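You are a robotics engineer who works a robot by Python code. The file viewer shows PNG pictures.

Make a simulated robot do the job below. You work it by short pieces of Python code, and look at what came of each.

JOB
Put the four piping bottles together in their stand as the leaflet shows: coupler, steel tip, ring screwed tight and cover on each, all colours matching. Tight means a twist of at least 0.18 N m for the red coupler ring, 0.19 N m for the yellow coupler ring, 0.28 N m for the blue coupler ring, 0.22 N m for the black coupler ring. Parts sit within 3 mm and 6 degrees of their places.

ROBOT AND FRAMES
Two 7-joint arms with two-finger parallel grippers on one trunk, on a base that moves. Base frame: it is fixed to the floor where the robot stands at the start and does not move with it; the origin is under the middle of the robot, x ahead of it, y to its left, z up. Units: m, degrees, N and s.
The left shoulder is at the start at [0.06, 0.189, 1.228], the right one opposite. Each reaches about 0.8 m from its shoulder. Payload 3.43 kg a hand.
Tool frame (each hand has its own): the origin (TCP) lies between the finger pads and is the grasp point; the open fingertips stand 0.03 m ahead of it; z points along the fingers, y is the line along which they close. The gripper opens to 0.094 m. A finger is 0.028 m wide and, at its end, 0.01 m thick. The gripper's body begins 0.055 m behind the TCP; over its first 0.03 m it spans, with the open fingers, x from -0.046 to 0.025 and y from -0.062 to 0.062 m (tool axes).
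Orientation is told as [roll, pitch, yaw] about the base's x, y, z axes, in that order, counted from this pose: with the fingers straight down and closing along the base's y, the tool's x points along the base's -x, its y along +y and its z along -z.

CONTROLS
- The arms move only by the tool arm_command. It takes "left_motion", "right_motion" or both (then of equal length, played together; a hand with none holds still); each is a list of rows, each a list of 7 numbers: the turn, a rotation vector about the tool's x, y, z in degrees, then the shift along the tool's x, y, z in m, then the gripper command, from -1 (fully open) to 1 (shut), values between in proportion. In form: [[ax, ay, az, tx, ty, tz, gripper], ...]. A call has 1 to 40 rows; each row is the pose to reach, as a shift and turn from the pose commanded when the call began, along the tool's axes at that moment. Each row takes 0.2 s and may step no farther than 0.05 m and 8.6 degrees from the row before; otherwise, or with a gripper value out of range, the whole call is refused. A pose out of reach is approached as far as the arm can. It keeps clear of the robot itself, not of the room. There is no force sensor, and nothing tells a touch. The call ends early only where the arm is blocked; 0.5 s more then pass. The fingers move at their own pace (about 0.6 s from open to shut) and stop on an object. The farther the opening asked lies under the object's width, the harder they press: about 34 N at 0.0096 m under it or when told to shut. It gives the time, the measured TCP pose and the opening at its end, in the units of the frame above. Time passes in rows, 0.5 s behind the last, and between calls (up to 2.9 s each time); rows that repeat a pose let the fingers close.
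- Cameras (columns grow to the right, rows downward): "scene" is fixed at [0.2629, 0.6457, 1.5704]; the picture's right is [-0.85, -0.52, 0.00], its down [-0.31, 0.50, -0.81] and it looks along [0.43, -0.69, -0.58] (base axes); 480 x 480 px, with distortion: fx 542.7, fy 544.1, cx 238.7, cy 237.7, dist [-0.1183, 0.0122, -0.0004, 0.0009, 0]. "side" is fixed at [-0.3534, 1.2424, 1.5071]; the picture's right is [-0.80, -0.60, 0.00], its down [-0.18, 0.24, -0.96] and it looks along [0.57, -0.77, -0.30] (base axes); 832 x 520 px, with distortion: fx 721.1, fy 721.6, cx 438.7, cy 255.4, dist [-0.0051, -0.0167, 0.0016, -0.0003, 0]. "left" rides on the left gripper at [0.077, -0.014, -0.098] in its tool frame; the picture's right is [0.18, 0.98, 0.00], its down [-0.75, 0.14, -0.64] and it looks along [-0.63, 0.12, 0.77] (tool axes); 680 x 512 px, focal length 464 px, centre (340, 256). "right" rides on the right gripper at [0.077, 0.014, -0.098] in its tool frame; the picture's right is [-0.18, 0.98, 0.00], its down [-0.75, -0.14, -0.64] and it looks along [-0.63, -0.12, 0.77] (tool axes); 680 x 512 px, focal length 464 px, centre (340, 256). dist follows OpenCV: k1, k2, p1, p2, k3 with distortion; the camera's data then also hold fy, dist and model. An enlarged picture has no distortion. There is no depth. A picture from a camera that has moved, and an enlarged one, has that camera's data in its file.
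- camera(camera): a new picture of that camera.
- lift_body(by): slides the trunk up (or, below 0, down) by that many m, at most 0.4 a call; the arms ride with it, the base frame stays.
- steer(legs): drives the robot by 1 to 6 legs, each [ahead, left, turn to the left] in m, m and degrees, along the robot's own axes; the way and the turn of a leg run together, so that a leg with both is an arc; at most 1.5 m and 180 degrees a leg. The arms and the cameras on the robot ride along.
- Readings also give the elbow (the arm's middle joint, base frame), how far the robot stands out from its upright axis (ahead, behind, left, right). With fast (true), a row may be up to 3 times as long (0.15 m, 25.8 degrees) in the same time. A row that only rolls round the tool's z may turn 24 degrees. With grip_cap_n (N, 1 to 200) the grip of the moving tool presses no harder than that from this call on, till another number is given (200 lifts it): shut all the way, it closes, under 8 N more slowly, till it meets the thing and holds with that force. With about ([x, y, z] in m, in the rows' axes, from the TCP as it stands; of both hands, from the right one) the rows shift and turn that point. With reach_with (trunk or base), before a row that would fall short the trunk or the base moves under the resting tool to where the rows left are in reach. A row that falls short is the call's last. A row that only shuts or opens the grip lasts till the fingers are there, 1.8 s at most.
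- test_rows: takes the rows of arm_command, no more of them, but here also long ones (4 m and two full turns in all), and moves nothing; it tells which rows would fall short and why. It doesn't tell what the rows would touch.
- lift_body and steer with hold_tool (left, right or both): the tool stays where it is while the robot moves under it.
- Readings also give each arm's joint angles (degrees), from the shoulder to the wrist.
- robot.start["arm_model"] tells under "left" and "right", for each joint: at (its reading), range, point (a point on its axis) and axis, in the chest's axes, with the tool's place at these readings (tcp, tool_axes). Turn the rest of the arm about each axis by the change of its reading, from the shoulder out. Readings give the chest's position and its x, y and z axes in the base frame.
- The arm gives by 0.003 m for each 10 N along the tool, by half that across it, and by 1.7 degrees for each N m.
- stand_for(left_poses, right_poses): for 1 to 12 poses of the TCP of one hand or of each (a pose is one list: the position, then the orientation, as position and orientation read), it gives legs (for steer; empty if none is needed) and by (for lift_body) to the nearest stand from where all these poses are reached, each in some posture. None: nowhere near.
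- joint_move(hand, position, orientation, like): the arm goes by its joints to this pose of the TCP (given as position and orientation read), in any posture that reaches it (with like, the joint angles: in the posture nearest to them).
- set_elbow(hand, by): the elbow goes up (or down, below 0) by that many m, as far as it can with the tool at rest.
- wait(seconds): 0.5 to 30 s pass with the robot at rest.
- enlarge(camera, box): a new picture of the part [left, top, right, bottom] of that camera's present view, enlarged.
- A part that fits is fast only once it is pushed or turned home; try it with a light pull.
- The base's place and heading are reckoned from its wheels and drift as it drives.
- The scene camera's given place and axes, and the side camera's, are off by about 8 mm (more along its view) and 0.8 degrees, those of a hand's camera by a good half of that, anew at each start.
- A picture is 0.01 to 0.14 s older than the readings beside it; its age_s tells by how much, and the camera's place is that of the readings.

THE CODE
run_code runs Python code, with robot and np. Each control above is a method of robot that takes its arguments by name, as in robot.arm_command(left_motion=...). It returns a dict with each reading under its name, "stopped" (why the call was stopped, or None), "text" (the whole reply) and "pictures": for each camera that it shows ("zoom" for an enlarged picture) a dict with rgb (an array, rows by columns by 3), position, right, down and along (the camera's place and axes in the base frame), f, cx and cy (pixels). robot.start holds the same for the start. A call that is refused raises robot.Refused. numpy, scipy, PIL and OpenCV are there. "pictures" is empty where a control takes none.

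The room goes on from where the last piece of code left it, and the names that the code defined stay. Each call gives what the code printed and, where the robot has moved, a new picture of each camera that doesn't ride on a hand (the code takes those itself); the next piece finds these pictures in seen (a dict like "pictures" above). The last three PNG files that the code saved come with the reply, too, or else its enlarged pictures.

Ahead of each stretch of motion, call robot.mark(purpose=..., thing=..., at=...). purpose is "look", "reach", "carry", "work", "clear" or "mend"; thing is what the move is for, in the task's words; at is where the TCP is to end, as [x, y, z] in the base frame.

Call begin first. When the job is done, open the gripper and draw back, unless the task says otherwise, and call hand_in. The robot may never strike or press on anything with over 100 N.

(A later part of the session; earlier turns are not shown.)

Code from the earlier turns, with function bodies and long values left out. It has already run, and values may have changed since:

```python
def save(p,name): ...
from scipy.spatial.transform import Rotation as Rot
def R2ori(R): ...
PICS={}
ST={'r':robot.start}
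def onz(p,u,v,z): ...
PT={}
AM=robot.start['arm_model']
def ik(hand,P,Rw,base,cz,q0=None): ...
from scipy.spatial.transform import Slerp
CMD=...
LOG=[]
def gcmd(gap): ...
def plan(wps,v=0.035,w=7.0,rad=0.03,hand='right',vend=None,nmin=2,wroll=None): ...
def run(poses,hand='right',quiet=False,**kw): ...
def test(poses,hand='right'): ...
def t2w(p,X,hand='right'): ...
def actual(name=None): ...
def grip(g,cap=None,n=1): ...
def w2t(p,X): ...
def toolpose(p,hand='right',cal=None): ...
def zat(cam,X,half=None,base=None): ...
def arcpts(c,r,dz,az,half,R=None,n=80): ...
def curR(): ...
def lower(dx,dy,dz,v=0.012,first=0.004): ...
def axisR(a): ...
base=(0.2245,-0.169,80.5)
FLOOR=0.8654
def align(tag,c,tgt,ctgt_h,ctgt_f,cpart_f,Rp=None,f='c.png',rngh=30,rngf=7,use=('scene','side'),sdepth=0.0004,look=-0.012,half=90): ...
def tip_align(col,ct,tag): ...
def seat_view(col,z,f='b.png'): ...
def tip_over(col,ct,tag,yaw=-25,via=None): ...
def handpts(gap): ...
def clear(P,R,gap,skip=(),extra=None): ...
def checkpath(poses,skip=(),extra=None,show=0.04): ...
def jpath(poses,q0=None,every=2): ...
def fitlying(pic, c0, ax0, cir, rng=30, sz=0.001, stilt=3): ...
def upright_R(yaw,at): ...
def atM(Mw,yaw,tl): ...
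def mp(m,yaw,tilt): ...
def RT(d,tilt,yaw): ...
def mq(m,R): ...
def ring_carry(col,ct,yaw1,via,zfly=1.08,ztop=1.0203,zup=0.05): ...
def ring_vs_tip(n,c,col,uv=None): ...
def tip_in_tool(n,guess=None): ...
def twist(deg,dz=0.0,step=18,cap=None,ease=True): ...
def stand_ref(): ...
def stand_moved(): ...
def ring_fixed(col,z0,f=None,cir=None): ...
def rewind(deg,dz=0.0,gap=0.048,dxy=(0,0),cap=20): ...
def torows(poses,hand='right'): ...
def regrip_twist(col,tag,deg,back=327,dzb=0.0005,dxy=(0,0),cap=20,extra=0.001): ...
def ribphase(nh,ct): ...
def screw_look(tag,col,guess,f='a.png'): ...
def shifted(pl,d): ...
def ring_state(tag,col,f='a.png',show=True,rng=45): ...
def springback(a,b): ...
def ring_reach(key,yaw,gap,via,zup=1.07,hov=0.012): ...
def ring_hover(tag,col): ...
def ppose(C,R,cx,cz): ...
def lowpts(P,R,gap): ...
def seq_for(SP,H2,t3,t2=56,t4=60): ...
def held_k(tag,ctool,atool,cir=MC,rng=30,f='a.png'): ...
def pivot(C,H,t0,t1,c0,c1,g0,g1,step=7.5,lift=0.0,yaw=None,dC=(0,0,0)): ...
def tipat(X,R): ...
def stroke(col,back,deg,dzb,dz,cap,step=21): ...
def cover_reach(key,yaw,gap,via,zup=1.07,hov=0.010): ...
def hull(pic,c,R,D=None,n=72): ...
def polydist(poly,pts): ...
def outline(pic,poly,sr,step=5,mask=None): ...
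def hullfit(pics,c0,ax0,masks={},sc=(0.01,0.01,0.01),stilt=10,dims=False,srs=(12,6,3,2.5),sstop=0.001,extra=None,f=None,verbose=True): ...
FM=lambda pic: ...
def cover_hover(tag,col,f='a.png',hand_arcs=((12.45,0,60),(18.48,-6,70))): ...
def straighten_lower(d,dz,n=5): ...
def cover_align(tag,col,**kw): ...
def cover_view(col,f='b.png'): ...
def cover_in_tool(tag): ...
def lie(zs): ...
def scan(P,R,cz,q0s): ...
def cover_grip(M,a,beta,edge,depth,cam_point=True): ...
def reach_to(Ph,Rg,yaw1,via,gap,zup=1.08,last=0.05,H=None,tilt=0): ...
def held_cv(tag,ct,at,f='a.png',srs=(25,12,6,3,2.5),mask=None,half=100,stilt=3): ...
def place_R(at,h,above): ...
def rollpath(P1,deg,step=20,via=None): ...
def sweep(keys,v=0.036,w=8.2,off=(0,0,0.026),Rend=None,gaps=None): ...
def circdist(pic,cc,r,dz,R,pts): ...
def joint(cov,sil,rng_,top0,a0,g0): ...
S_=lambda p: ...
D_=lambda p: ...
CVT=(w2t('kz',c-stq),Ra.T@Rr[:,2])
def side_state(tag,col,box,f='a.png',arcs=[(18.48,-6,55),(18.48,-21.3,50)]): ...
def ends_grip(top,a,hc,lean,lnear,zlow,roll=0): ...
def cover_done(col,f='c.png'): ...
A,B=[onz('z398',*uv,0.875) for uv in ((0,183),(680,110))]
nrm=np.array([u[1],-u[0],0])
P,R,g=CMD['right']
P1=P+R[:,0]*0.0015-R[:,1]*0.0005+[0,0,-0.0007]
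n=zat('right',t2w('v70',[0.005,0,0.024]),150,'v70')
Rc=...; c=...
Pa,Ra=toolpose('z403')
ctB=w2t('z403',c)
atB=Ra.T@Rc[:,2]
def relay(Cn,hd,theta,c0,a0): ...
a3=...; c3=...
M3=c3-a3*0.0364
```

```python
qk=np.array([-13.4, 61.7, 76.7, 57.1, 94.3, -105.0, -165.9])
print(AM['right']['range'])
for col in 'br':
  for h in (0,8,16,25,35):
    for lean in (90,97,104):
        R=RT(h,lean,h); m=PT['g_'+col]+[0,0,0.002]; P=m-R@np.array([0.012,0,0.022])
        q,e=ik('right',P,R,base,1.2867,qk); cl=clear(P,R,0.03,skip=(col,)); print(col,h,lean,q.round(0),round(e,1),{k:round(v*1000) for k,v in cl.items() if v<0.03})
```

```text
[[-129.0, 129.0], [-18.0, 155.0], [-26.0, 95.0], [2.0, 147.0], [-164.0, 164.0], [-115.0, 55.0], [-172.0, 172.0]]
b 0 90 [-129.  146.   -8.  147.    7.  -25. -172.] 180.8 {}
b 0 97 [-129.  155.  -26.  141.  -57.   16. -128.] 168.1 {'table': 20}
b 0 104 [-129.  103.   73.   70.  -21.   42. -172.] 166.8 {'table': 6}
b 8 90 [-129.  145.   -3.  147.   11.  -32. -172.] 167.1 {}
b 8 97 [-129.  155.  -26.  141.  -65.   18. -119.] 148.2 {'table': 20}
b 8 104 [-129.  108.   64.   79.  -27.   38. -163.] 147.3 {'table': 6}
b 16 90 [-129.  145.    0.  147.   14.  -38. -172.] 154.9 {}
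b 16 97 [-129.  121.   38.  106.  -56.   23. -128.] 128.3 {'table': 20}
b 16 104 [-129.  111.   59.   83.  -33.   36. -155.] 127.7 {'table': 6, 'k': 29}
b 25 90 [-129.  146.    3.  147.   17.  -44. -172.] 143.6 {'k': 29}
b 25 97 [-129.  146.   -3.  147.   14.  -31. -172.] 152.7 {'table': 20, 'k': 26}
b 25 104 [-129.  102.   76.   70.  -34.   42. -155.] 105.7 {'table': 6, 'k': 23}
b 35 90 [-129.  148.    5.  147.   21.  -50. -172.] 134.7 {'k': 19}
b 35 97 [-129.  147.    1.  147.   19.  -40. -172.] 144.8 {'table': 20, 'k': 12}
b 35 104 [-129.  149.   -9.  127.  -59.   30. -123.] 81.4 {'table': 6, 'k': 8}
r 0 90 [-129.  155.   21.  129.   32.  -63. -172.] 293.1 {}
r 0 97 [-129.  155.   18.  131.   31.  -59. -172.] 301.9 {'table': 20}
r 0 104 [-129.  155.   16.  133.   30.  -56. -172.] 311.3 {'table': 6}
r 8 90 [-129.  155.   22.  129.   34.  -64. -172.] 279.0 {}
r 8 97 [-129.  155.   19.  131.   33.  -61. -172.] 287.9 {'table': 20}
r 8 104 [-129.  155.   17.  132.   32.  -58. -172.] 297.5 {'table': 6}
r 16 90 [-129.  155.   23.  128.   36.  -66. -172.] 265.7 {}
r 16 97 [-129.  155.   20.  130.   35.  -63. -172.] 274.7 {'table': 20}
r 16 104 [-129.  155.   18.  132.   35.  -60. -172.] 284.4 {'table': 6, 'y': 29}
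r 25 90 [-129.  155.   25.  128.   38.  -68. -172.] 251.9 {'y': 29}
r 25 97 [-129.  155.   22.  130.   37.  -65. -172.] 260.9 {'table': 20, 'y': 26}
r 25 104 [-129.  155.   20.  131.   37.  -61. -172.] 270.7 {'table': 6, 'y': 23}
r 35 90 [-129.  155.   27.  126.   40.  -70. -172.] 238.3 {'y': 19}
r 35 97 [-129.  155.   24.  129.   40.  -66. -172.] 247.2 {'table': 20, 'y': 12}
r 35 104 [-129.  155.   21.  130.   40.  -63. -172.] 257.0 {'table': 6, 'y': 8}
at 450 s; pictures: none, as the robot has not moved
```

```python
P3,R3,c3,a3=relay((0.973,-0.108),158,-5,c,Rc[:,2]); lowpts(P3,R3,0.048); M3=c3-a3*0.0364
print(ik('right',P3,R3,base,1.2867,np.array(ST['r']['right_joint angles'])))
for beta,dep in ((5,0.0095),(10,0.008),(14,0.007)):
    P4,R4,mt,at=cover_grip(M3,a3,beta,0.003,dep,False); print(beta,P4,R2ori(R4).round(1),mt,at); lowpts(P4,R4,0.044)
    Q,nf=handpts(0.044); X=Q[:nf]@R4.T+P4; print('  rim',((X-A)@nrm)[X[:,2]<0.88].min())
    print(ik('right',P4,R4,base,1.2867,np.array([76,70,25,45,0,20,-150.])))
print(CVT)
```

```text
finger low [ 1.0039 -0.132   0.8616] body low [ 1.0033 -0.1627  0.9443] [ 0.025 -0.048 -0.055] {'table': 2, 'backwall': 16, 'trayparts': 43}
(array([ 80.4883,  85.6926,  13.5809,  29.5361,  12.9897,  47.1627, -67.9539]), np.float64(4.2305211427863094e-05))
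5 [ 0.972  -0.1076  0.8949] [  0.   5. 158.] [ 0.0169 -0.      0.0188] [-0.9683  0.      0.2498]
  finger low [ 0.9533 -0.1238  0.8623] body low [ 0.9325 -0.0701  0.9457] [-0.046 -0.02  -0.055] {'table': 2, 'backwall': -20, 'trayparts': 44}
  rim 0.004613545001351376
(array([  76.0775,   84.8202,    8.8348,   39.0325,   -3.3582,   42.9146, -151.2085]), np.float64(5.2914877844234954e-05))
10 [ 0.9702 -0.1069  0.8958] [  0.  10. 158.] [ 0.017  -0.      0.0214] [-0.9864  0.      0.1645]
  finger low [ 0.9542 -0.1241  0.8624] body low [ 0.9268 -0.0678  0.942 ] [-0.046 -0.02  -0.055] {'table': 2, 'backwall': -9, 'trayparts': 40}
  rim 0.004578826602250019
(array([  75.1125,   77.0268,   19.3211,   40.4374,   -8.193 ,   34.6241, -146.2219]), np.float64(3.173664508050885e-05))
14 [ 0.9686 -0.1062  0.8962] [  0.  14. 158.] [ 0.017  -0.      0.0233] [-0.9955  0.      0.0952]
  finger low [ 0.9548 -0.1244  0.8623] body low [ 0.9224 -0.066   0.9384] [-0.046 -0.02  -0.055] {'table': 2, 'backwall': 1, 'leaflet': 57, 'trayparts': 36}
  rim 0.0044825427259408334
(array([  74.2949,   72.7858,   24.5202,   42.6547,  -14.0434,   28.4013, -140.1128]), np.float64(1.968238335439539e-05))
(array([0.0159, 0.0015, 0.0339]), array([0.9621, 0.0487, 0.2683]))
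at 450 s; pictures: none, as the robot has not moved
```

```python
PEGS=np.array([(0.703,-0.100),(0.730,-0.175),(0.757,-0.249),(0.784,-0.323),(0.7635,-0.078),(0.790,-0.153),(0.818,-0.228),(0.845,-0.303)])
def pegclear(P,R,gap):
    xs=np.linspace(-.014,.014,8); Q=np.array([(x,s*(gap/2+t),z) for x in xs for s in (1,-1) for t in (0,.005,.011) for z in (.0315,.022)]); X=Q@R.T+P
    return round(1000*min(np.hypot(np.maximum(np.linalg.norm(X[:,:2]-p,axis=1)-0.006,0),np.maximum(X[:,2]-0.8734,0)).min() for p in PEGS),1)
cB,aB=c.copy(),Rc[:,2].copy()
P3,R3,c3,a3=relay((0.772,-0.196),2,2,cB,aB); P3=P3+[0,0,0.0054]; c3=c3+[0,0,0.0054]; M3=c3-a3*0.0364
lowpts(P3,R3,0.048); print(P3,R2ori(R3),pegclear(P3,R3,0.048))
P4,R4,mt,at=cover_grip(M3,a3,14,0.003,0.007,False); print(P4,pegclear(P4,R4,0.044))
q0=np.array([-13.4, 61.7, 76.7, 57.1, 94.3, -105.0, 14])
for col in 'br':
  for h in (0,8,16,25):
    for lean in (90,97):
        R=RT(h,lean,h); m=PT['g_'+col]+[0,0,0.002]; P=m-R@np.array([0.017,0,0.023])
        q,e=ik('right',P,R,base,1.2867,q0); cl=clear(P,R,0.03,skip=(col,)); print(col,h,lean,q.round(0),round(e,1),{k:round(v*1000) for k,v in cl.items() if v<0.04})
P,R,g=CMD['right']
wps=[(P+nrm*0.002+[0,0,0.028],R,None)]
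Rm=Slerp([0,1],Rot.from_matrix([R,R3]))(0.5).as_matrix()
wps+=[((P+P3)/2+[0,0,0.04],Rm,None),(P3+[0,0,0.016],R3,None)]
poses=plan(wps,v=0.03,w=8.2,rad=0.02); checkpath(poses); test(poses); jpath(poses,every=4)
```

```text
finger low [ 0.8016 -0.1945  0.8679] body low [ 0.8186 -0.1797  0.9533] [ 0.025  0.048 -0.055] {'table': 8, 'trayparts': 51}
[ 0.7664 -0.2008  0.9006] [ -0.3449  -4.1459 -98.8165] 3.5
[ 0.7768 -0.1958  0.9016] 6.4
b 0 90 [-14.  49.  69.  61.  95. -90.  -1.] 0.0 {'y': 34, 'k': 38}
b 0 97 [-14.  57.  67.  55.  95. -97.  -1.] 0.0 {'table': 25, 'y': 34, 'k': 38}
b 8 90 [-14.  47.  72.  65.  87. -90.   4.] 0.0 {'y': 37, 'k': 35}
b 8 97 [-14.  54.  71.  59.  87. -97.   4.] 0.0 {'table': 25, 'y': 37, 'k': 35}
b 16 90 [-13.  45.  75.  69.  78. -92.   9.] 0.0 {'y': 40, 'k': 32}
b 16 97 [-13.  53.  74.  63.  79. -99.  10.] 0.0 {'table': 25, 'y': 40, 'k': 32}
b 25 90 [-10.  45.  78.  73.  66. -96.  14.] 0.0 {'y': 39, 'k': 29}
b 25 97 [ -10.   52.   77.   66.   68. -103.   15.] 0.0 {'table': 25, 'y': 39, 'k': 28}
r 0 90 [-15.  74.  48.  23.  94. -93. -35.] 0.0 {'y': 39}
r 0 97 [-15.  83.  40.  23.  90. -99. -35.] 0.0 {'table': 25, 'y': 39}
r 8 90 [-15.  67.  51.  35.  88. -89. -27.] 0.0 {'y': 35}
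r 8 97 [-15.  75.  51.  26.  84. -95. -29.] 0.0 {'table': 25, 'y': 35}
r 16 90 [-14.  62.  55.  44.  79. -86. -19.] 0.0 {'y': 33}
r 16 97 [-14.  69.  55.  35.  77. -92. -21.] 0.0 {'table': 25, 'y': 33}
r 25 90 [-13.  58.  58.  51.  69. -85. -12.] 0.0 {'y': 29}
r 25 97 [-13.  65.  56.  47.  67. -92. -12.] 0.0 {'table': 25, 'y': 29}
clear mm {'table': (10, 0)} rows 19
every row is in reach
0 [ 75.  71.  25.  44.   3.  35. -22.] step 1 
4 [76. 58. 32. 56. -0. 28.  3.] step 8 
8 [78. 48. 40. 66. -6. 22. 37.] step 9 
12 [ 82.  41.  48.  70. -12.  19.  70.] step 8 
16 [ 86.  37.  56.  72. -15.  17. 100.] step 7 
18 [ 88.  35.  58.  72. -15.  16. 106.] step 2
at 450 s; pictures: scene, side
```

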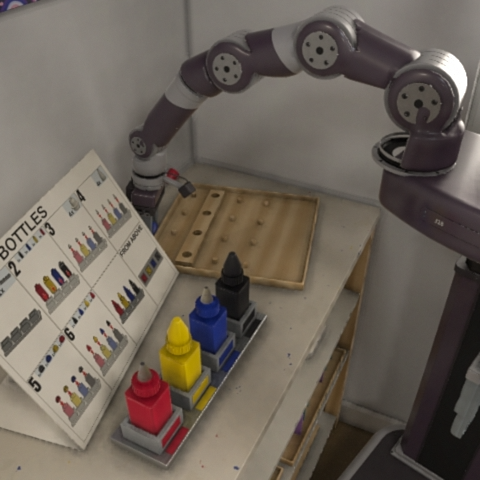

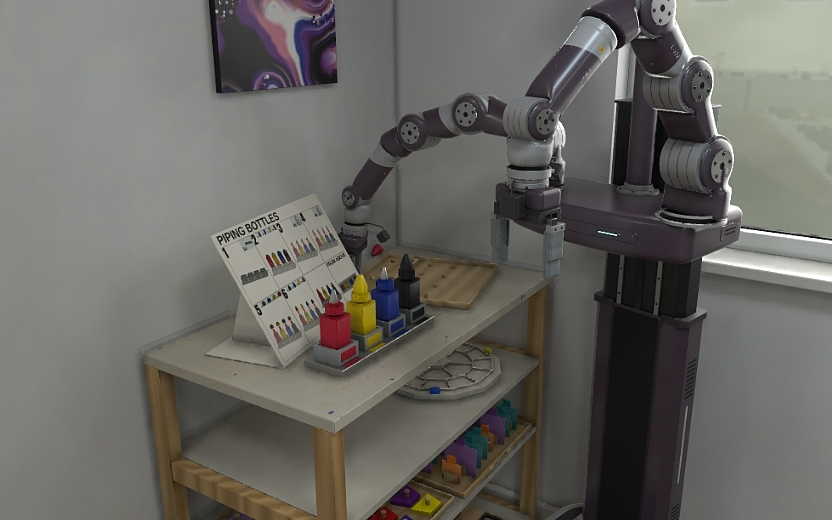

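```python
P3=P3+[0.003,-0.002,0]
wps=[(P+nrm*0.002+[0,0,0.028],R,None),((P+P3)/2+[0,0,0.04],Rm,None),(P3+[0,0,0.016],R3,None)]
robot.mark(purpose='carry',thing='blue cover',at=[float(x) for x in P3])
run(plan(wps,v=0.03,w=8.2,rad=0.02))
ctB2,atB2,n=held_cv('v71',ctB,atB,srs=(25,12,6,3,2.5),half=130,stilt=8) if False else (None,None,None)
actual('v71'); n=zat('right',t2w('v71',[0.005,0,0.024]),150,'v71'); print(n); save(PICS[n],'a.png'); save(PICS['v71'],'b.png')
```

```text
t 454.2 cmd [ 0.7694 -0.2028  0.9166] [ -0.3  -4.1 -98.8] err mm [ 0.3  2.6 -0.3] deg [-0.34  0.11 -0.09] gap 0.0408 q [87.7, 35.4, 58.2, 70.7, -15.5, 16.9, 106.6] cz 1.2867
z404
at 454 s; pictures: scene, side, a.png, b.png
```

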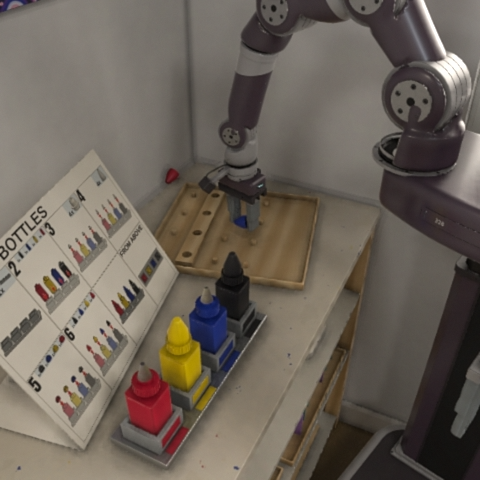

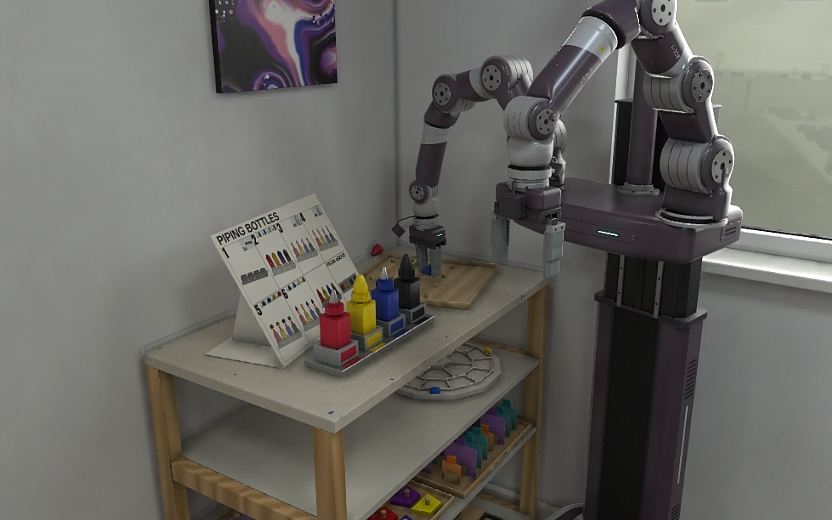

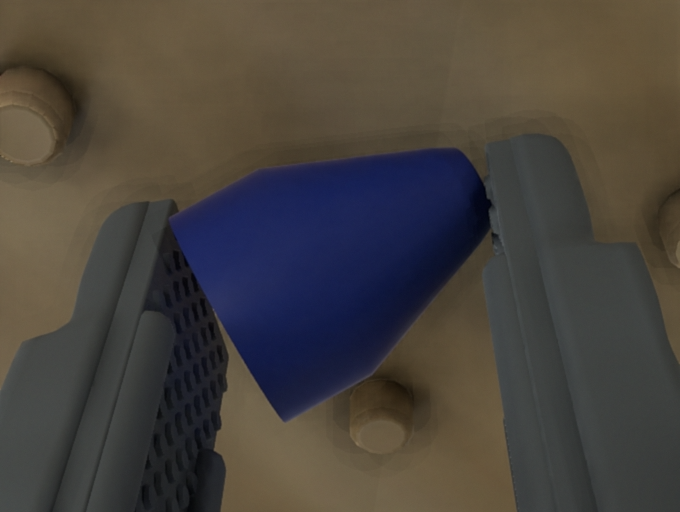

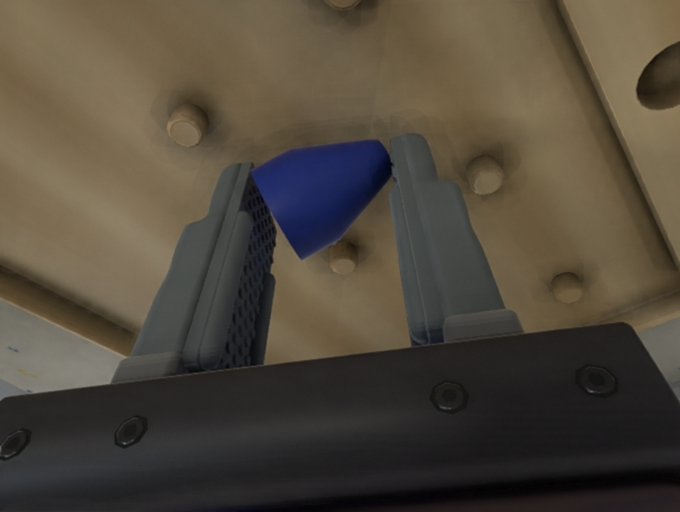

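```python
Pa,Ra=toolpose('z404'); c,Rc=hullfit(['z404'],t2w('z404',ctB),Ra@atB,sc=(0.0007,0.0007,0.0007),stilt=3,srs=(12,6,3,2.5),masks={'z404':lambda u,v:u<480},f='a.png')
a=Rc[:,2]; h=np.sqrt(1-a[2]**2); print('low point',c[2]-0.00535*h,'low shoulder',c[2]-a[2]*0.0234-0.01505*h, w2t('z404',c))
pg=np.array([onz('v71',*uv,0.8734) for uv in ((185,132),(487,180),(343,265),(569,293))]); print(pg.round(4))
PEGS[[1,6,2,7]]=pg[:,:2]
dz=min(c[2]-0.00535*h,c[2]-a[2]*0.0234-0.01505*h)-FLOOR; print(dz)
for dxy in ([0,0],[0,-0.002],[-0.002,-0.002],[0.002,-0.002]): print(dxy,pegclear(Pa+[*dxy,-dz],Ra,0.05))
lowpts(Pa-[0,0,dz],Ra,0.05)
```

```text
top [ 0.7904 -0.1951  0.8887] axis [ 0.938  0.029 -0.346] mouth [ 0.7563 -0.1962  0.9013] stop [-0. -0.  0.] {'z404': 0.41} 
low point 0.8836561440391744 low shoulder 0.8826540101442927 [0.0103 0.0189 0.0274]
[[ 0.7314 -0.1749  0.8734]
 [ 0.8197 -0.2268  0.8734]
 [ 0.7584 -0.2496  0.8734]
 [ 0.8463 -0.3008  0.8734]]
0.01725401014429273
[0, 0] 3.9
[0, -0.002] 5.7
[-0.002, -0.002] 4.9
[0.002, -0.002] 6.7
  finger low [ 0.8068 -0.1943  0.8669] body low [ 0.8231 -0.1789  0.9521] [ 0.025  0.048 -0.055] {'table': 7, 'trayparts': 50}
at 454 s; pictures: a.png
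```

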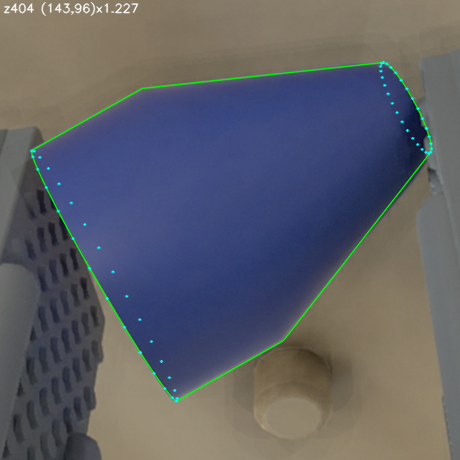

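```python
lower(0.001,-0.002,0.0164,v=0.008)
P=CMD['right'][0]; robot.mark(purpose='clear',thing='blue cover',at=[float(P[0]),float(P[1]),0.925]); grip(gcmd(0.050))
actual('v72'); n=zat('right',t2w('v72',[0.005,0,0.024]),150,'v72'); print(n)
Pa,Ra=toolpose(n); c,Rc=hullfit([n],t2w(n,ctB),Ra@atB,sc=(0.003,0.003,0.003),stilt=8,srs=(25,12,6,3,2.5),extra=lie(FLOOR),f='a.png'); save(PICS[n],'b.png')
```

```text
t 455.7 cmd [ 0.7704 -0.2048  0.9002] [ -0.3  -4.1 -98.8] err mm [-0.4  2.7 -0.5] deg [-0.31  0.31 -0.  ] gap 0.0408 q [88.0, 38.6, 58.2, 68.1, -16.3, 16.1, 107.0] cz 1.2867
t 456.2 cmd [ 0.7704 -0.2048  0.9002] [ -0.3  -4.1 -98.8] err mm [-0.2  2.4 -0.5] deg [-0.31  0.31 -0.  ] gap 0.0498 q [88.0, 38.7, 58.2, 68.0, -16.3, 16.3, 107.0] cz 1.2867
z405
top [ 0.7894 -0.1973  0.8719] axis [ 0.931  0.05  -0.362] mouth [ 0.7555 -0.1992  0.885 ] stop [-0.  0. -0.] {'z405': 0.37}
at 456 s; pictures: scene, side, a.png, b.png
```

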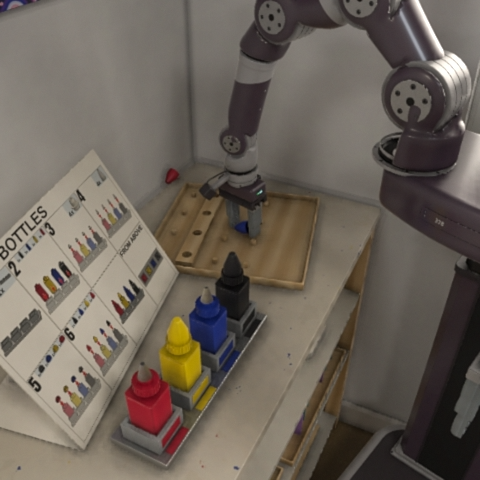

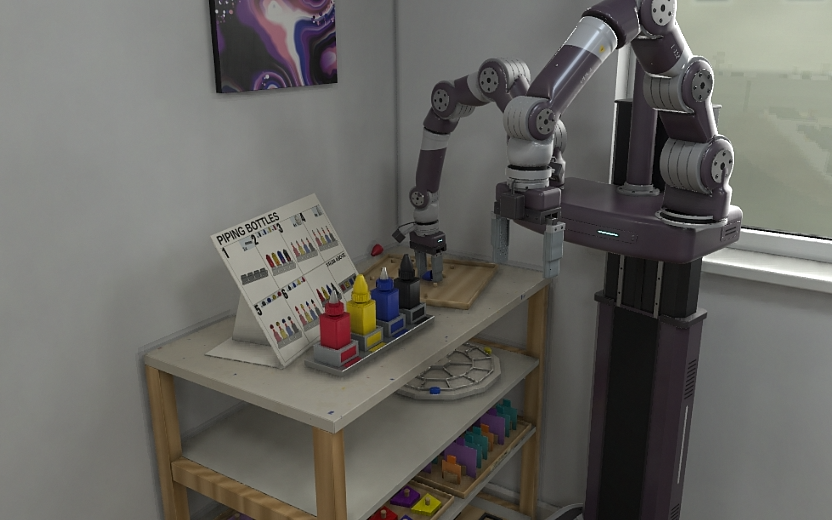

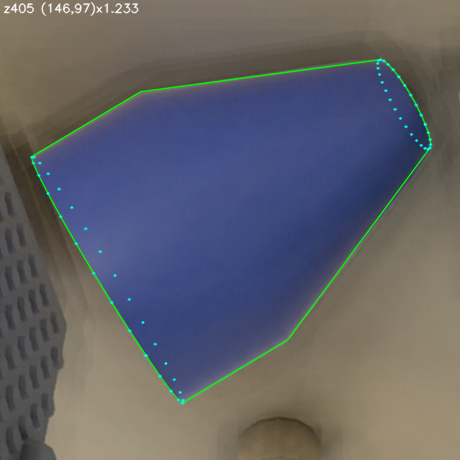

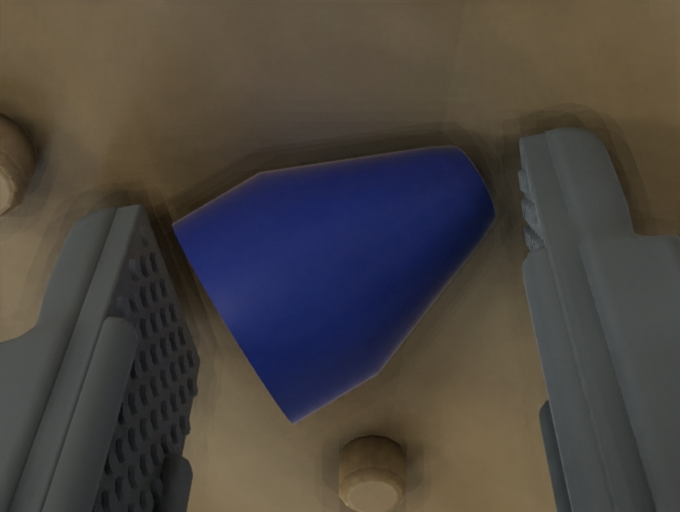

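```python
cB,aB=c.copy(),Rc[:,2].copy(); MB=cB-aB*0.0364
def cvpts(top,a):
    Rc=axisR(a); return np.concatenate([arcpts(top,r,-z,0,180,Rc,36) for r,z in ((0.00535,0),(0.0086,0.0078),(0.0118,0.0156),(0.01505,0.0234),(0.01505,0.03),(0.01505,0.0364))])
def fingerclear(P,R,gap,X):
    T=(X-P)@R; d=np.sqrt(np.maximum(abs(T[:,0])-0.014,0)**2+np.maximum(T[:,2]-0.0315,0)**2+np.maximum(np.maximum(gap/2-abs(T[:,1]),abs(T[:,1])-gap/2-0.013),0)**2); return round(d.min()*1000,1)
XB=cvpts(cB,aB); print(XB.min(0),XB.max(0))
P4,R4,mt,at=cover_grip(MB,aB,14,0.003,0.007,False); print(P4,R2ori(R4),mt,at,pegclear(P4,R4,0.044)); lowpts(P4,R4,0.044)
def regrip_path(P4,R4,hov=0.014,lift=0.024,gw=0.060,gend=0.046,w=13):
    P,R,g=CMD['right']; off=np.array([0,0,0.026]); m0=P+R@off; m1=P4+R4@off+[0,0,hov]; sl=Slerp([0,1],Rot.from_matrix([R,R4])); ang=np.degrees(Rot.from_matrix(R.T@R4).magnitude())
    N=int(np.ceil(ang/w*1.4))+1; out=[]
    for i in range(1,N+1):
        s=i/N; e=np.clip((s-0.08)/0.92,0,1); e=e*e*(3-2*e); Rr=sl(e).as_matrix(); m=m0+(m1-m0)*e
        m[2]=m0[2]+np.interp(s,[0,0.2,0.4,0.7,1],[0,lift*0.6,lift,lift,m1[2]-m0[2]]); out.append((m-Rr@off,Rr,float(np.interp(s,[0,0.25,0.6,1],[g,gcmd(gw),gcmd(gw),gcmd(gend)]))))
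    return out
poses=regrip_path(P4,R4)
print([(fingerclear(P+[0,0.0024,0],R,(1-g)/2*0.094,XB),pegclear(P,R,(1-g)/2*0.094)) for P,R,g in poses]); jpath(poses,every=3)
print(robot.test_rows(right_motion=torows(poses,'right'))['text'])
```

```text
[ 0.7501 -0.2142  0.8663] [ 0.7914 -0.1835  0.8991]
[ 0.7775 -0.198   0.9031] [ 0.     14.      3.0741] [0.017  0.     0.0229] [-0.9921 -0.      0.1253] 8.4
  finger low [ 0.7823 -0.1757  0.8692] body low [ 0.8364 -0.2148  0.9454] [-0.046 -0.02  -0.055] {'table': 9, 'trayparts': 43}
[(np.float64(5.4), np.float64(7.1)), (np.float64(7.8), np.float64(9.5)), (np.float64(10.7), np.float64(12.0)), (np.float64(12.8), np.float64(15.8)), (np.float64(15.5), np.float64(22.6)), (np.float64(14.6), np.float64(22.2)), (np.float64(13.4), np.float64(18.3)), (np.float64(12.4), np.float64(18.2)), (np.float64(11.1), np.float64(17.9)), (np.float64(9.7), np.float64(15.3)), (np.float64(8.6), np.float64(13.5)), (np.float64(7.7), np.float64(12.9)), (np.float64(6.2), np.float64(12.4))]
0 [ 88.  38.  58.  69. -15.  16. 106.] step 1 
3 [89. 37. 54. 72. -8. 18. 82.] step 12 
6 [90. 41. 50. 71. -1. 26. 40.] step 14 
9 [89. 45. 46. 67. -3. 34.  7.] step 9 
12 [88. 48. 44. 65. -4. 36. -7.] step 2 
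every row is in reach
at 456 s; pictures: scene, side
```

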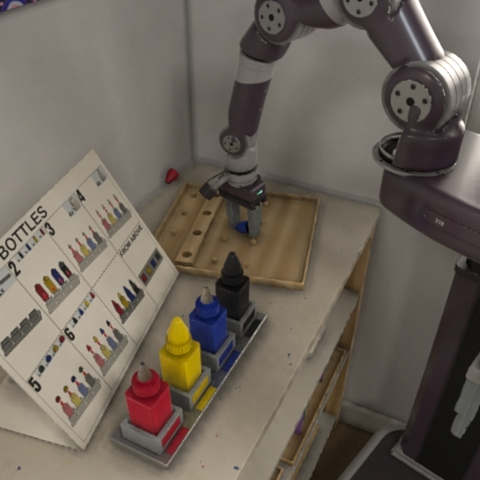

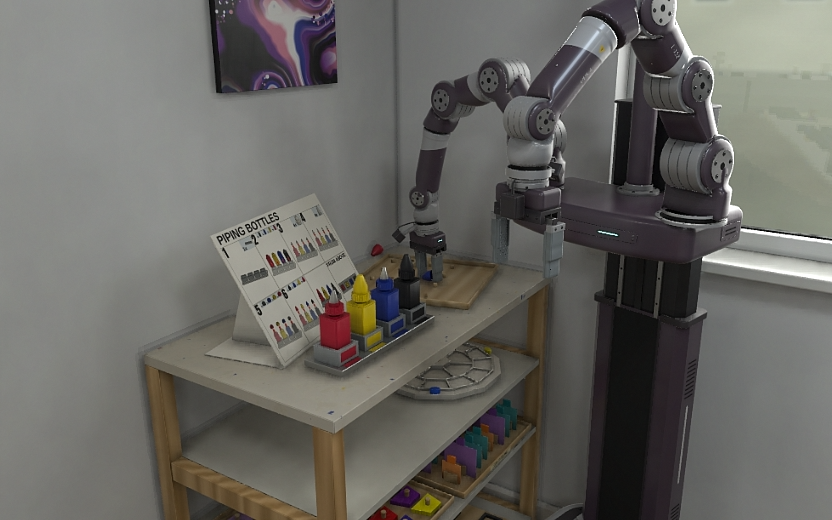

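```python
robot.mark(purpose='reach',thing='blue cover',at=[float(x) for x in P4])
run(poses,fast=True)
actual('v73'); n=zat('right',cB-aB*0.018,130,'v73'); print(n)
c,Rc=hullfit([n],cB,aB,sc=(0.003,0.003,0.003),stilt=5,srs=(40,25,12,6,3,2.5),extra=lie(FLOOR+0.0005),f='a.png'); save(PICS[n],'b.png')
Pa,Ra=toolpose(n); M=c-Rc[:,2]*0.0364; print('mouth in tool',w2t(n,M)*1000,'axis',Ra.T@Rc[:,2],'want',mt)
```

```text
t 459.5 cmd [ 0.7775 -0.198   0.9171] [-0.  14.   3.1] err mm [ 0.1  0.8 -0.5] deg [0.09 0.21 0.3 ] gap 0.047 q [87.9, 48.5, 42.4, 67.2, -4.5, 35.8, -6.9] cz 1.2867
z406
top [ 0.7889 -0.1984  0.8722] axis [ 0.932  0.042 -0.36 ] mouth [ 0.755  -0.1999  0.8853] stop [-0.  0. -0.] {'z406': 0.33} 
mouth in tool [14.3373 -2.6719 36.9437] axis [-0.9924 -0.0138  0.122 ] want [0.017  0.     0.0229]
at 460 s; pictures: scene, side, a.png, b.png
```

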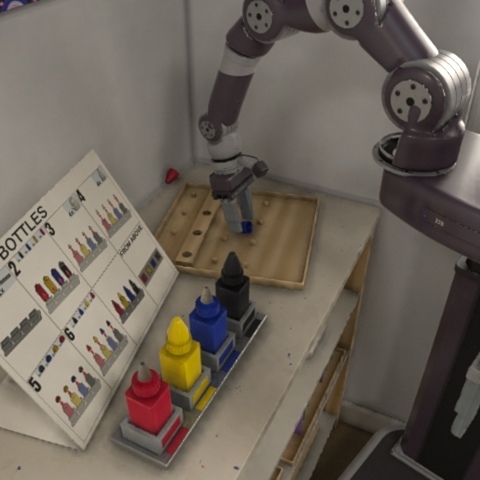

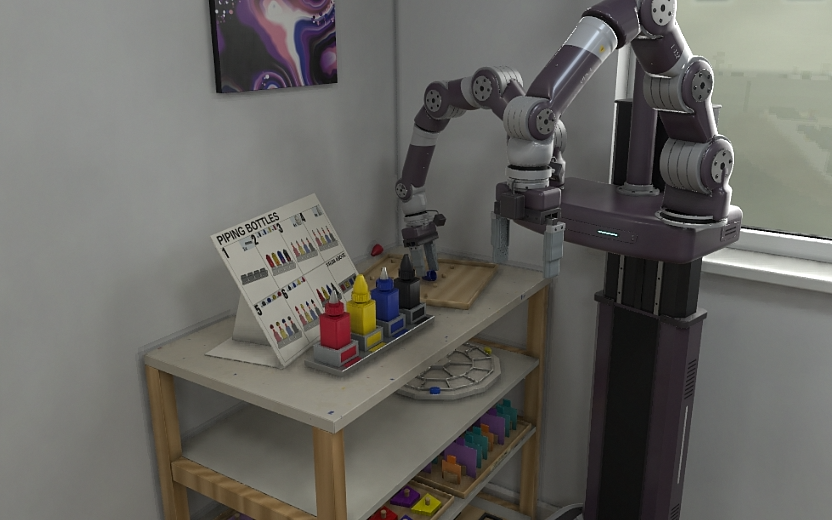

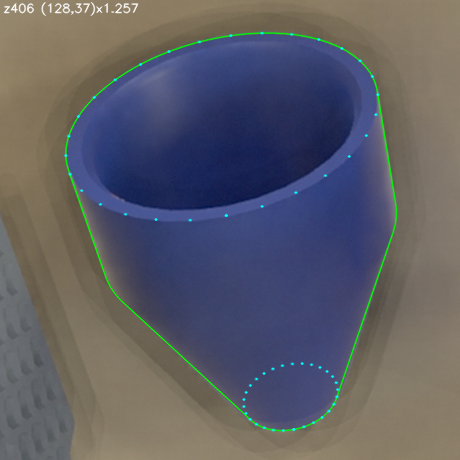

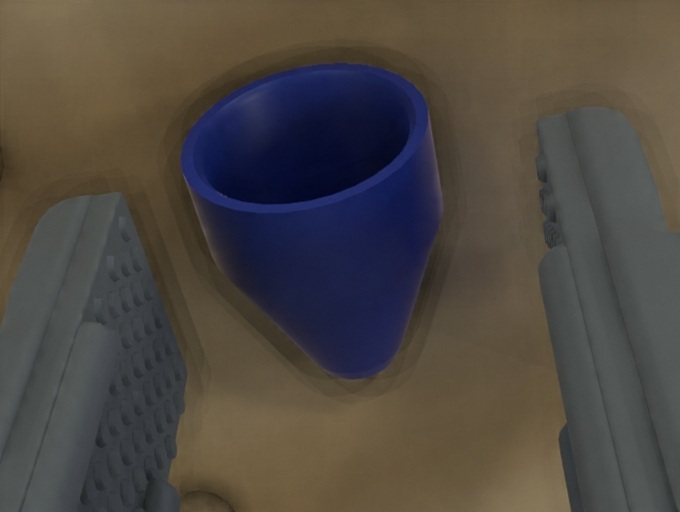

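```python
d=Ra@(w2t(n,M)-np.array([0.0178,0,0.0229])); print(d); lowpts(Pa+d,Ra,0.046)
lower(d[0],d[1],-d[2],v=0.008,first=0.005)
actual('v74'); n=zat('right',cB-aB*0.018,130,'v74'); print(n)
c,Rc=hullfit([n],c,Rc[:,2],sc=(0.003,0.003,0.003),stilt=5,srs=(25,12,6,3,2.5),extra=lie(FLOOR+0.0005),f='a.png'); save(PICS[n],'b.png')
Pa,Ra=toolpose(n); M=c-Rc[:,2]*0.0364; print('mouth in tool',w2t(n,M)*1000,'axis',Ra.T@Rc[:,2])
```

```text
[ 0.0001 -0.0027 -0.0145]
  finger low [ 0.7817 -0.1653  0.8692] body low [ 0.8345 -0.1751  0.9453] [-0.046  0.02  -0.055] {'table': 9, 'trayparts': 43}
t 460.8 cmd [ 0.7776 -0.2007  0.9027] [-0.  14.   3.1] err mm [-0.7  2.  -0.2] deg [-0.03  0.5   0.33] gap 0.0462 q [88.3, 51.5, 42.1, 65.2, -4.8, 35.3, -6.9] cz 1.2867
z407
top [ 0.7891 -0.1983  0.8709] axis [ 0.931  0.041 -0.363] mouth [ 0.7552 -0.1998  0.8841] stop [-0.  0.  0.] {'z407': 0.33} 
mouth in tool [17.3585 -0.0795 22.5328] axis [-0.9925 -0.0139  0.1213]
at 461 s; pictures: scene, side, a.png, b.png
```

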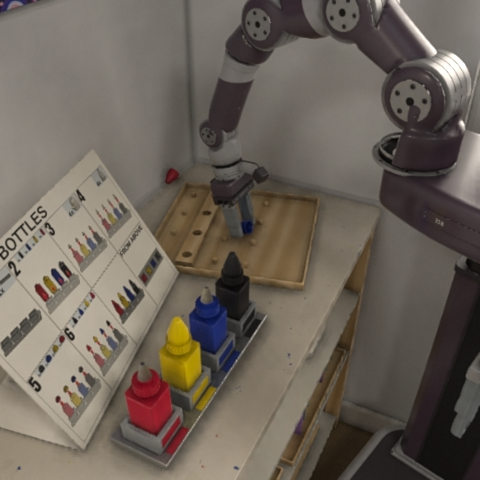

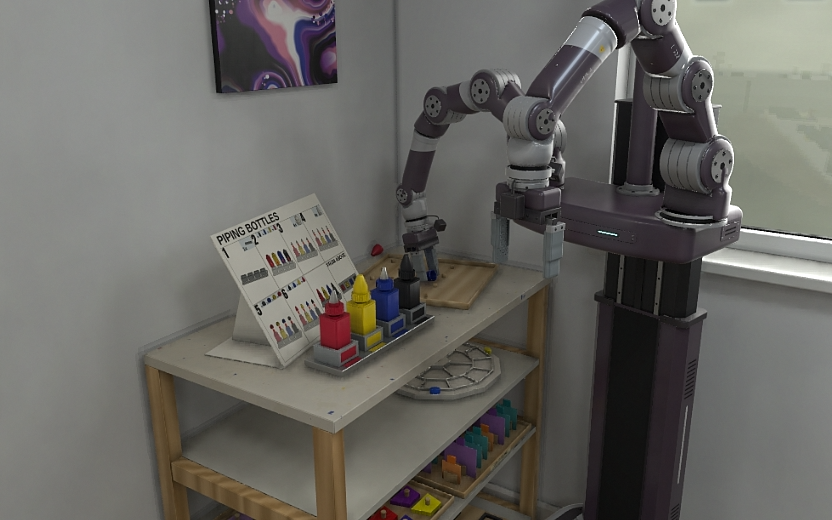

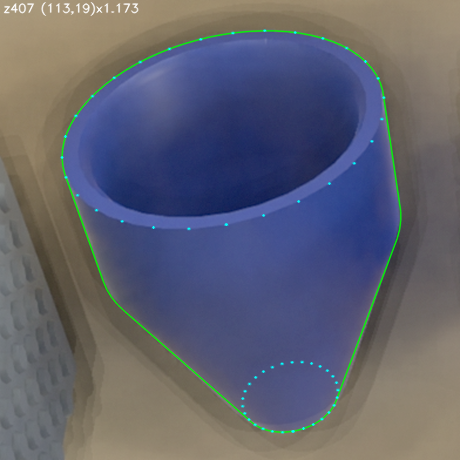

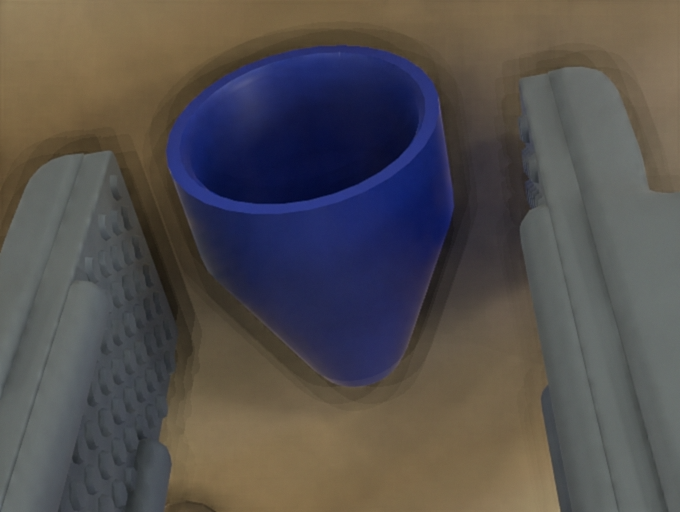

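```python
ct0=w2t(n,c); at0=Ra.T@Rc[:,2]
grip(1.0,cap=30)
ct,at,n=held_cv('v75',ct0,at0,srs=(25,12,6,3,2.5),half=130,stilt=4); CVT=(ct,at); save(PICS[n],'b.png')
```

```text
t 461.5 cmd [ 0.7776 -0.2007  0.9027] [-0.  14.   3.1] err mm [-1.3  2.2  0.1] deg [0.19 0.11 0.28] gap 0.0291 q [88.5, 51.2, 42.3, 65.5, -4.5, 34.8, -7.4] cz 1.2867
top in tool [-18.24  -0.41  26.56] axis [-0.994 -0.022  0.105] mouth [17.94  0.38 22.74]
at 462 s; pictures: scene, side, a.png, b.png
```

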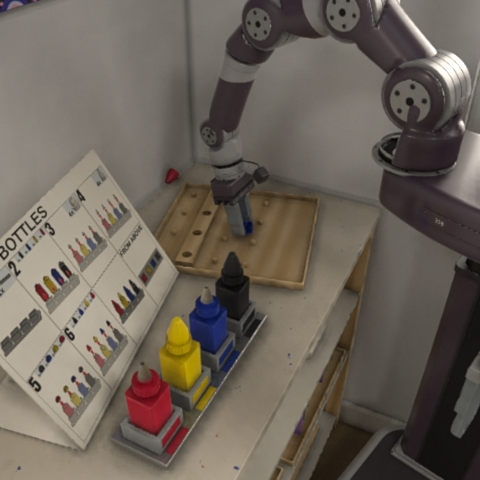

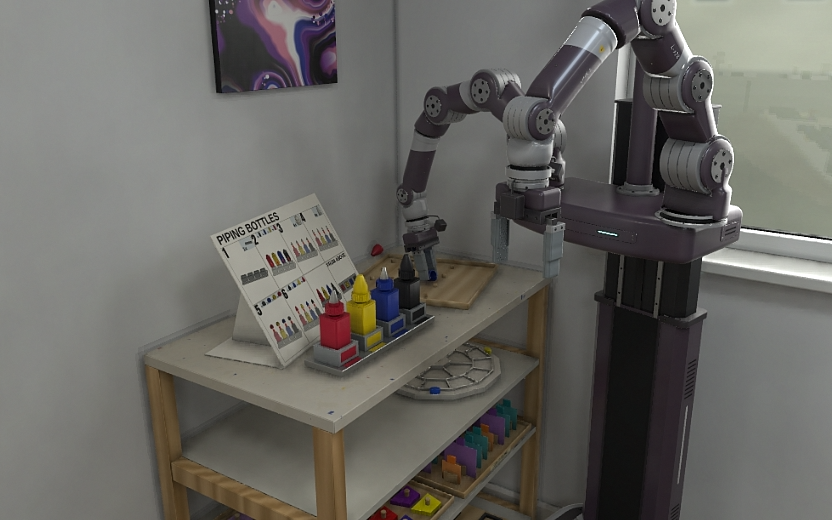

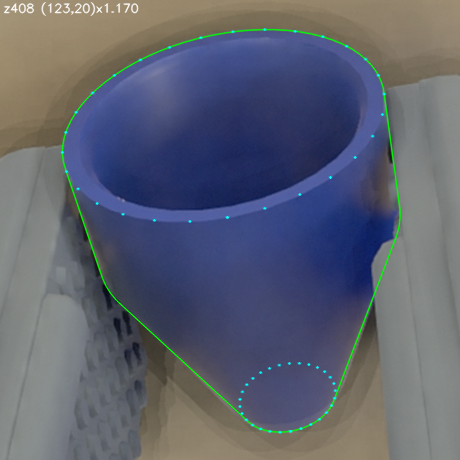

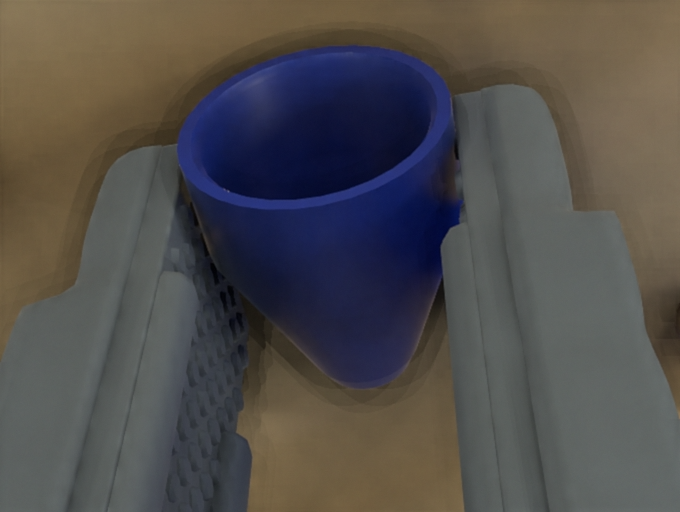

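```python
mtB=ct-at*0.0364
Rend,lean=place_R(at,8,False); g_=PT['g_b']; Pend=g_+[0,0,0.020]-Rend@mtB; me=Pend+Rend@np.array([0,0,0.026]); print(lean,Pend,me,R2ori(Rend))
EX=(cvpts(ct,at))[::6]
def mkkeys(h1,y2=-0.125):
    return [[0,0,0,3,-14,3],[0.776,-0.195,0.915,3,-9,3],[0.795,y2,1.005,h1,22,4],[0.765,-0.035,1.065,4,57,4],[0.675,0.06,1.078,6,87,6],[me[0]+0.002,me[1]-0.004,1.066,8,lean,8],[me[0],me[1],me[2],8,lean,8]]
for h1 in (-8,-3,2,7):
    poses=sweep(mkkeys(h1),Rend=Rend); print('h1',h1); checkpath(poses,extra=EX); test(poses)
jpath(poses,every=2)
```

```text
96.03873569812507 [0.6006 0.137  1.0322] [0.6262 0.1407 1.0349] [-168.3593  -83.8354  176.4248]
h1 -8
clear mm {'table': (15, 0), 'b': (4, 17), 'k': (28, 15), 'trayparts': (0, 0)} rows 19
every row is in reach
h1 -3
clear mm {'table': (15, 0), 'b': (4, 17), 'k': (29, 15), 'trayparts': (0, 0)} rows 19
every row is in reach
h1 2
clear mm {'table': (15, 0), 'b': (4, 17), 'k': (29, 15), 'trayparts': (0, 0)} rows 19
every row is in reach
h1 7
clear mm {'table': (15, 0), 'b': (4, 17), 'k': (29, 15), 'trayparts': (0, 0)} rows 19
right hand would fall short: row 7, 8, 9, 10, 11, 12, 13, 14, 15, 16, 17, 18, 19 (row 7: joint 2, 3 at its end (1 is at the shoulder); short by 0.007 m and 3.0 degrees; another posture of the arm reaches the last pose; with reach_with the robot looks for a place from which the rows are in reach)
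0 [88. 49. 43. 67. -4. 34. -7.] step 2 
2 [87. 32. 48. 80. -1. 22. -8.] step 10 
4 [ 82.  13.  60.  88.  19.   6. -24.] step 15 
5 [ 79.  13.  53. 101. -14.  -9.  11.] step 35 
6 [ 75.   7.  57. 105.  -2. -19.   3.] step 12 
8 [ 63.  -0.  65. 113.  14. -43.  -0.] step 12 
10 [ 42.   1.  75. 110.  33. -67.   4.] step 12 
12 [ 15.  10.  84.  98.  58. -84.  11.] step 14 
14 [ -5.  24.  83.  83.  79. -91.  10.] step 8 
16 [-14.  37.  77.  69.  87. -96.   3.] step 7 
18 [-14.  47.  75.  62.  87. -96.   2.] step 2
at 462 s; pictures: scene, side
```

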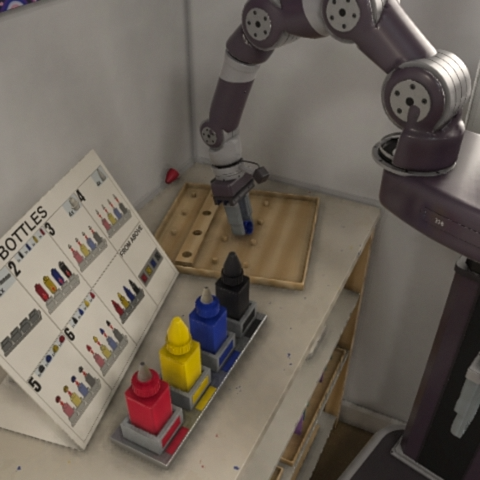

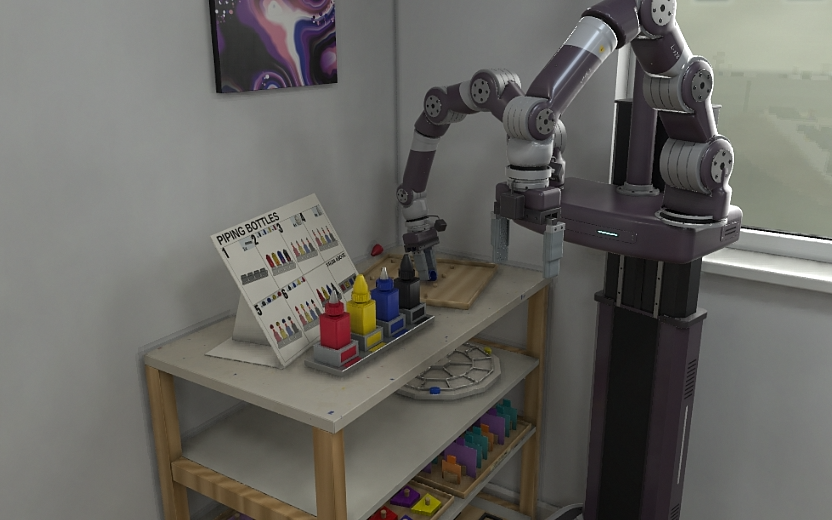

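```python
def ok(poses): 
    t=robot.test_rows(right_motion=torows(poses[:40],'right'))['text']; return 'ok' if t.startswith('every') else t[:90]
def jsteps(poses):
    q=np.array(ST['r']['right_joint angles'],float); cz=ST['r']['chest position'][2]; out=[]
    for P,R,g in poses:
        q1,e=ik('right',P,R,base,cz,q); out.append((int(q1[4]),int(q1[5]))); q=q1
    return out
for h1 in (-25,-18,-12,-6,0,4):
    poses=sweep(mkkeys(h1),Rend=Rend); print(h1,ok(poses),jsteps(poses)[2:9])
```

```text
-25 right hand would fall short: row 11, 12, 13, 14, 15, 16, 17, 18, 19, 20 (row 11: joint 2,  [(0, 22), (-3, 13), (-29, 10), (-58, 13), (-76, 17), (-106, 20), (-132, 27)]
-18 right hand would fall short: row 11, 12, 13, 14, 15, 16, 17, 18, 19, 20 (row 11: joint 2,  [(0, 23), (-1, 13), (-22, 8), (-58, 10), (-77, 13), (-117, 18), (-139, 27)]
-12 ok [(0, 22), (-1, 12), (-21, 7), (-58, 8), (-99, 11), (-137, 20), (-149, 32)]
-6 ok [(0, 22), (0, 12), (-12, 5), (25, -10), (22, -20), (20, -30), (21, -42)]
0 ok [(-1, 22), (2, 13), (3, 3), (9, -7), (11, -18), (14, -29), (18, -41)]
4 ok [(-1, 22), (2, 13), (12, 5), (-5, -6), (3, -17), (9, -29), (15, -41)]
at 462 s; pictures: scene, side
```

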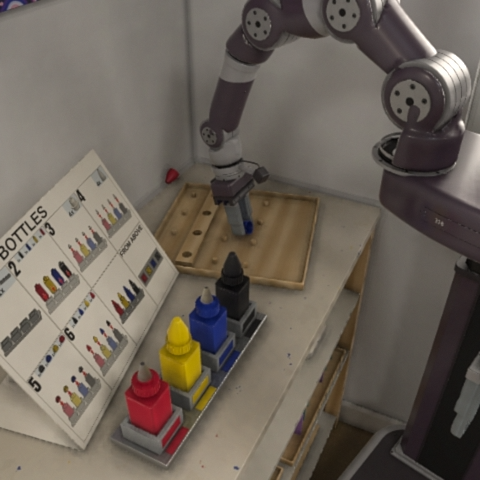

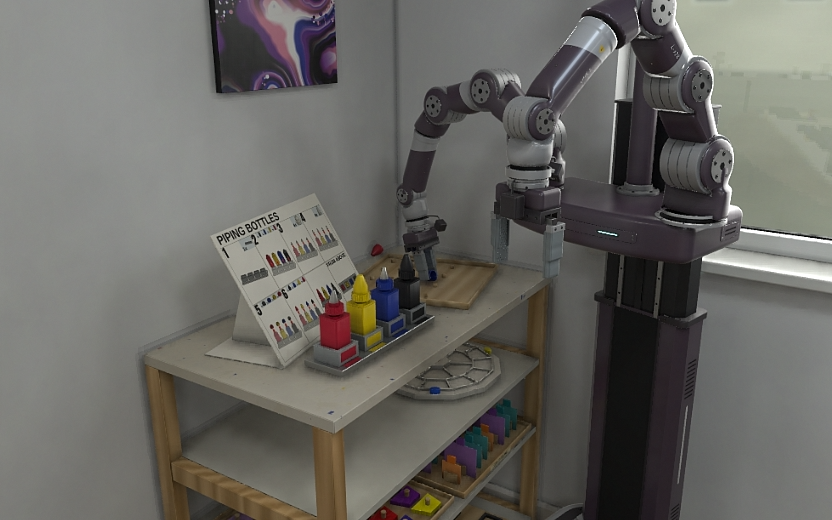

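```python
poses=sweep(mkkeys(-2),Rend=Rend); print(ok(poses),jsteps(poses)[2:9])
robot.mark(purpose='carry',thing='blue cover',at=[float(Pend[0]),float(Pend[1]),float(Pend[2]-0.026)])
run(poses)
actual('v76'); n=zat('right',g_+[0,0,0.018],150,'v76'); print(n); save(PICS[n],'a.png'); ns=cover_view('b'); print(ns); save(PICS['v76'],'c.png')
```

```text
ok [(-1, 22), (1, 13), (-4, 3), (14, -9), (14, -20), (16, -31), (18, -43)]
t 466.7 cmd [0.6006 0.137  1.0322] [-168.4  -83.8  176.4] err mm [ 0.4  1.4 -0.2] deg [0.08 0.16 0.14] gap 0.029 q [-14.4, 54.1, 60.9, 74.2, 87.6, -96.4, 8.2] cz 1.2901
z409
('z410', 'z411')
at 467 s; pictures: scene, side, a.png, b.png, c.png
```

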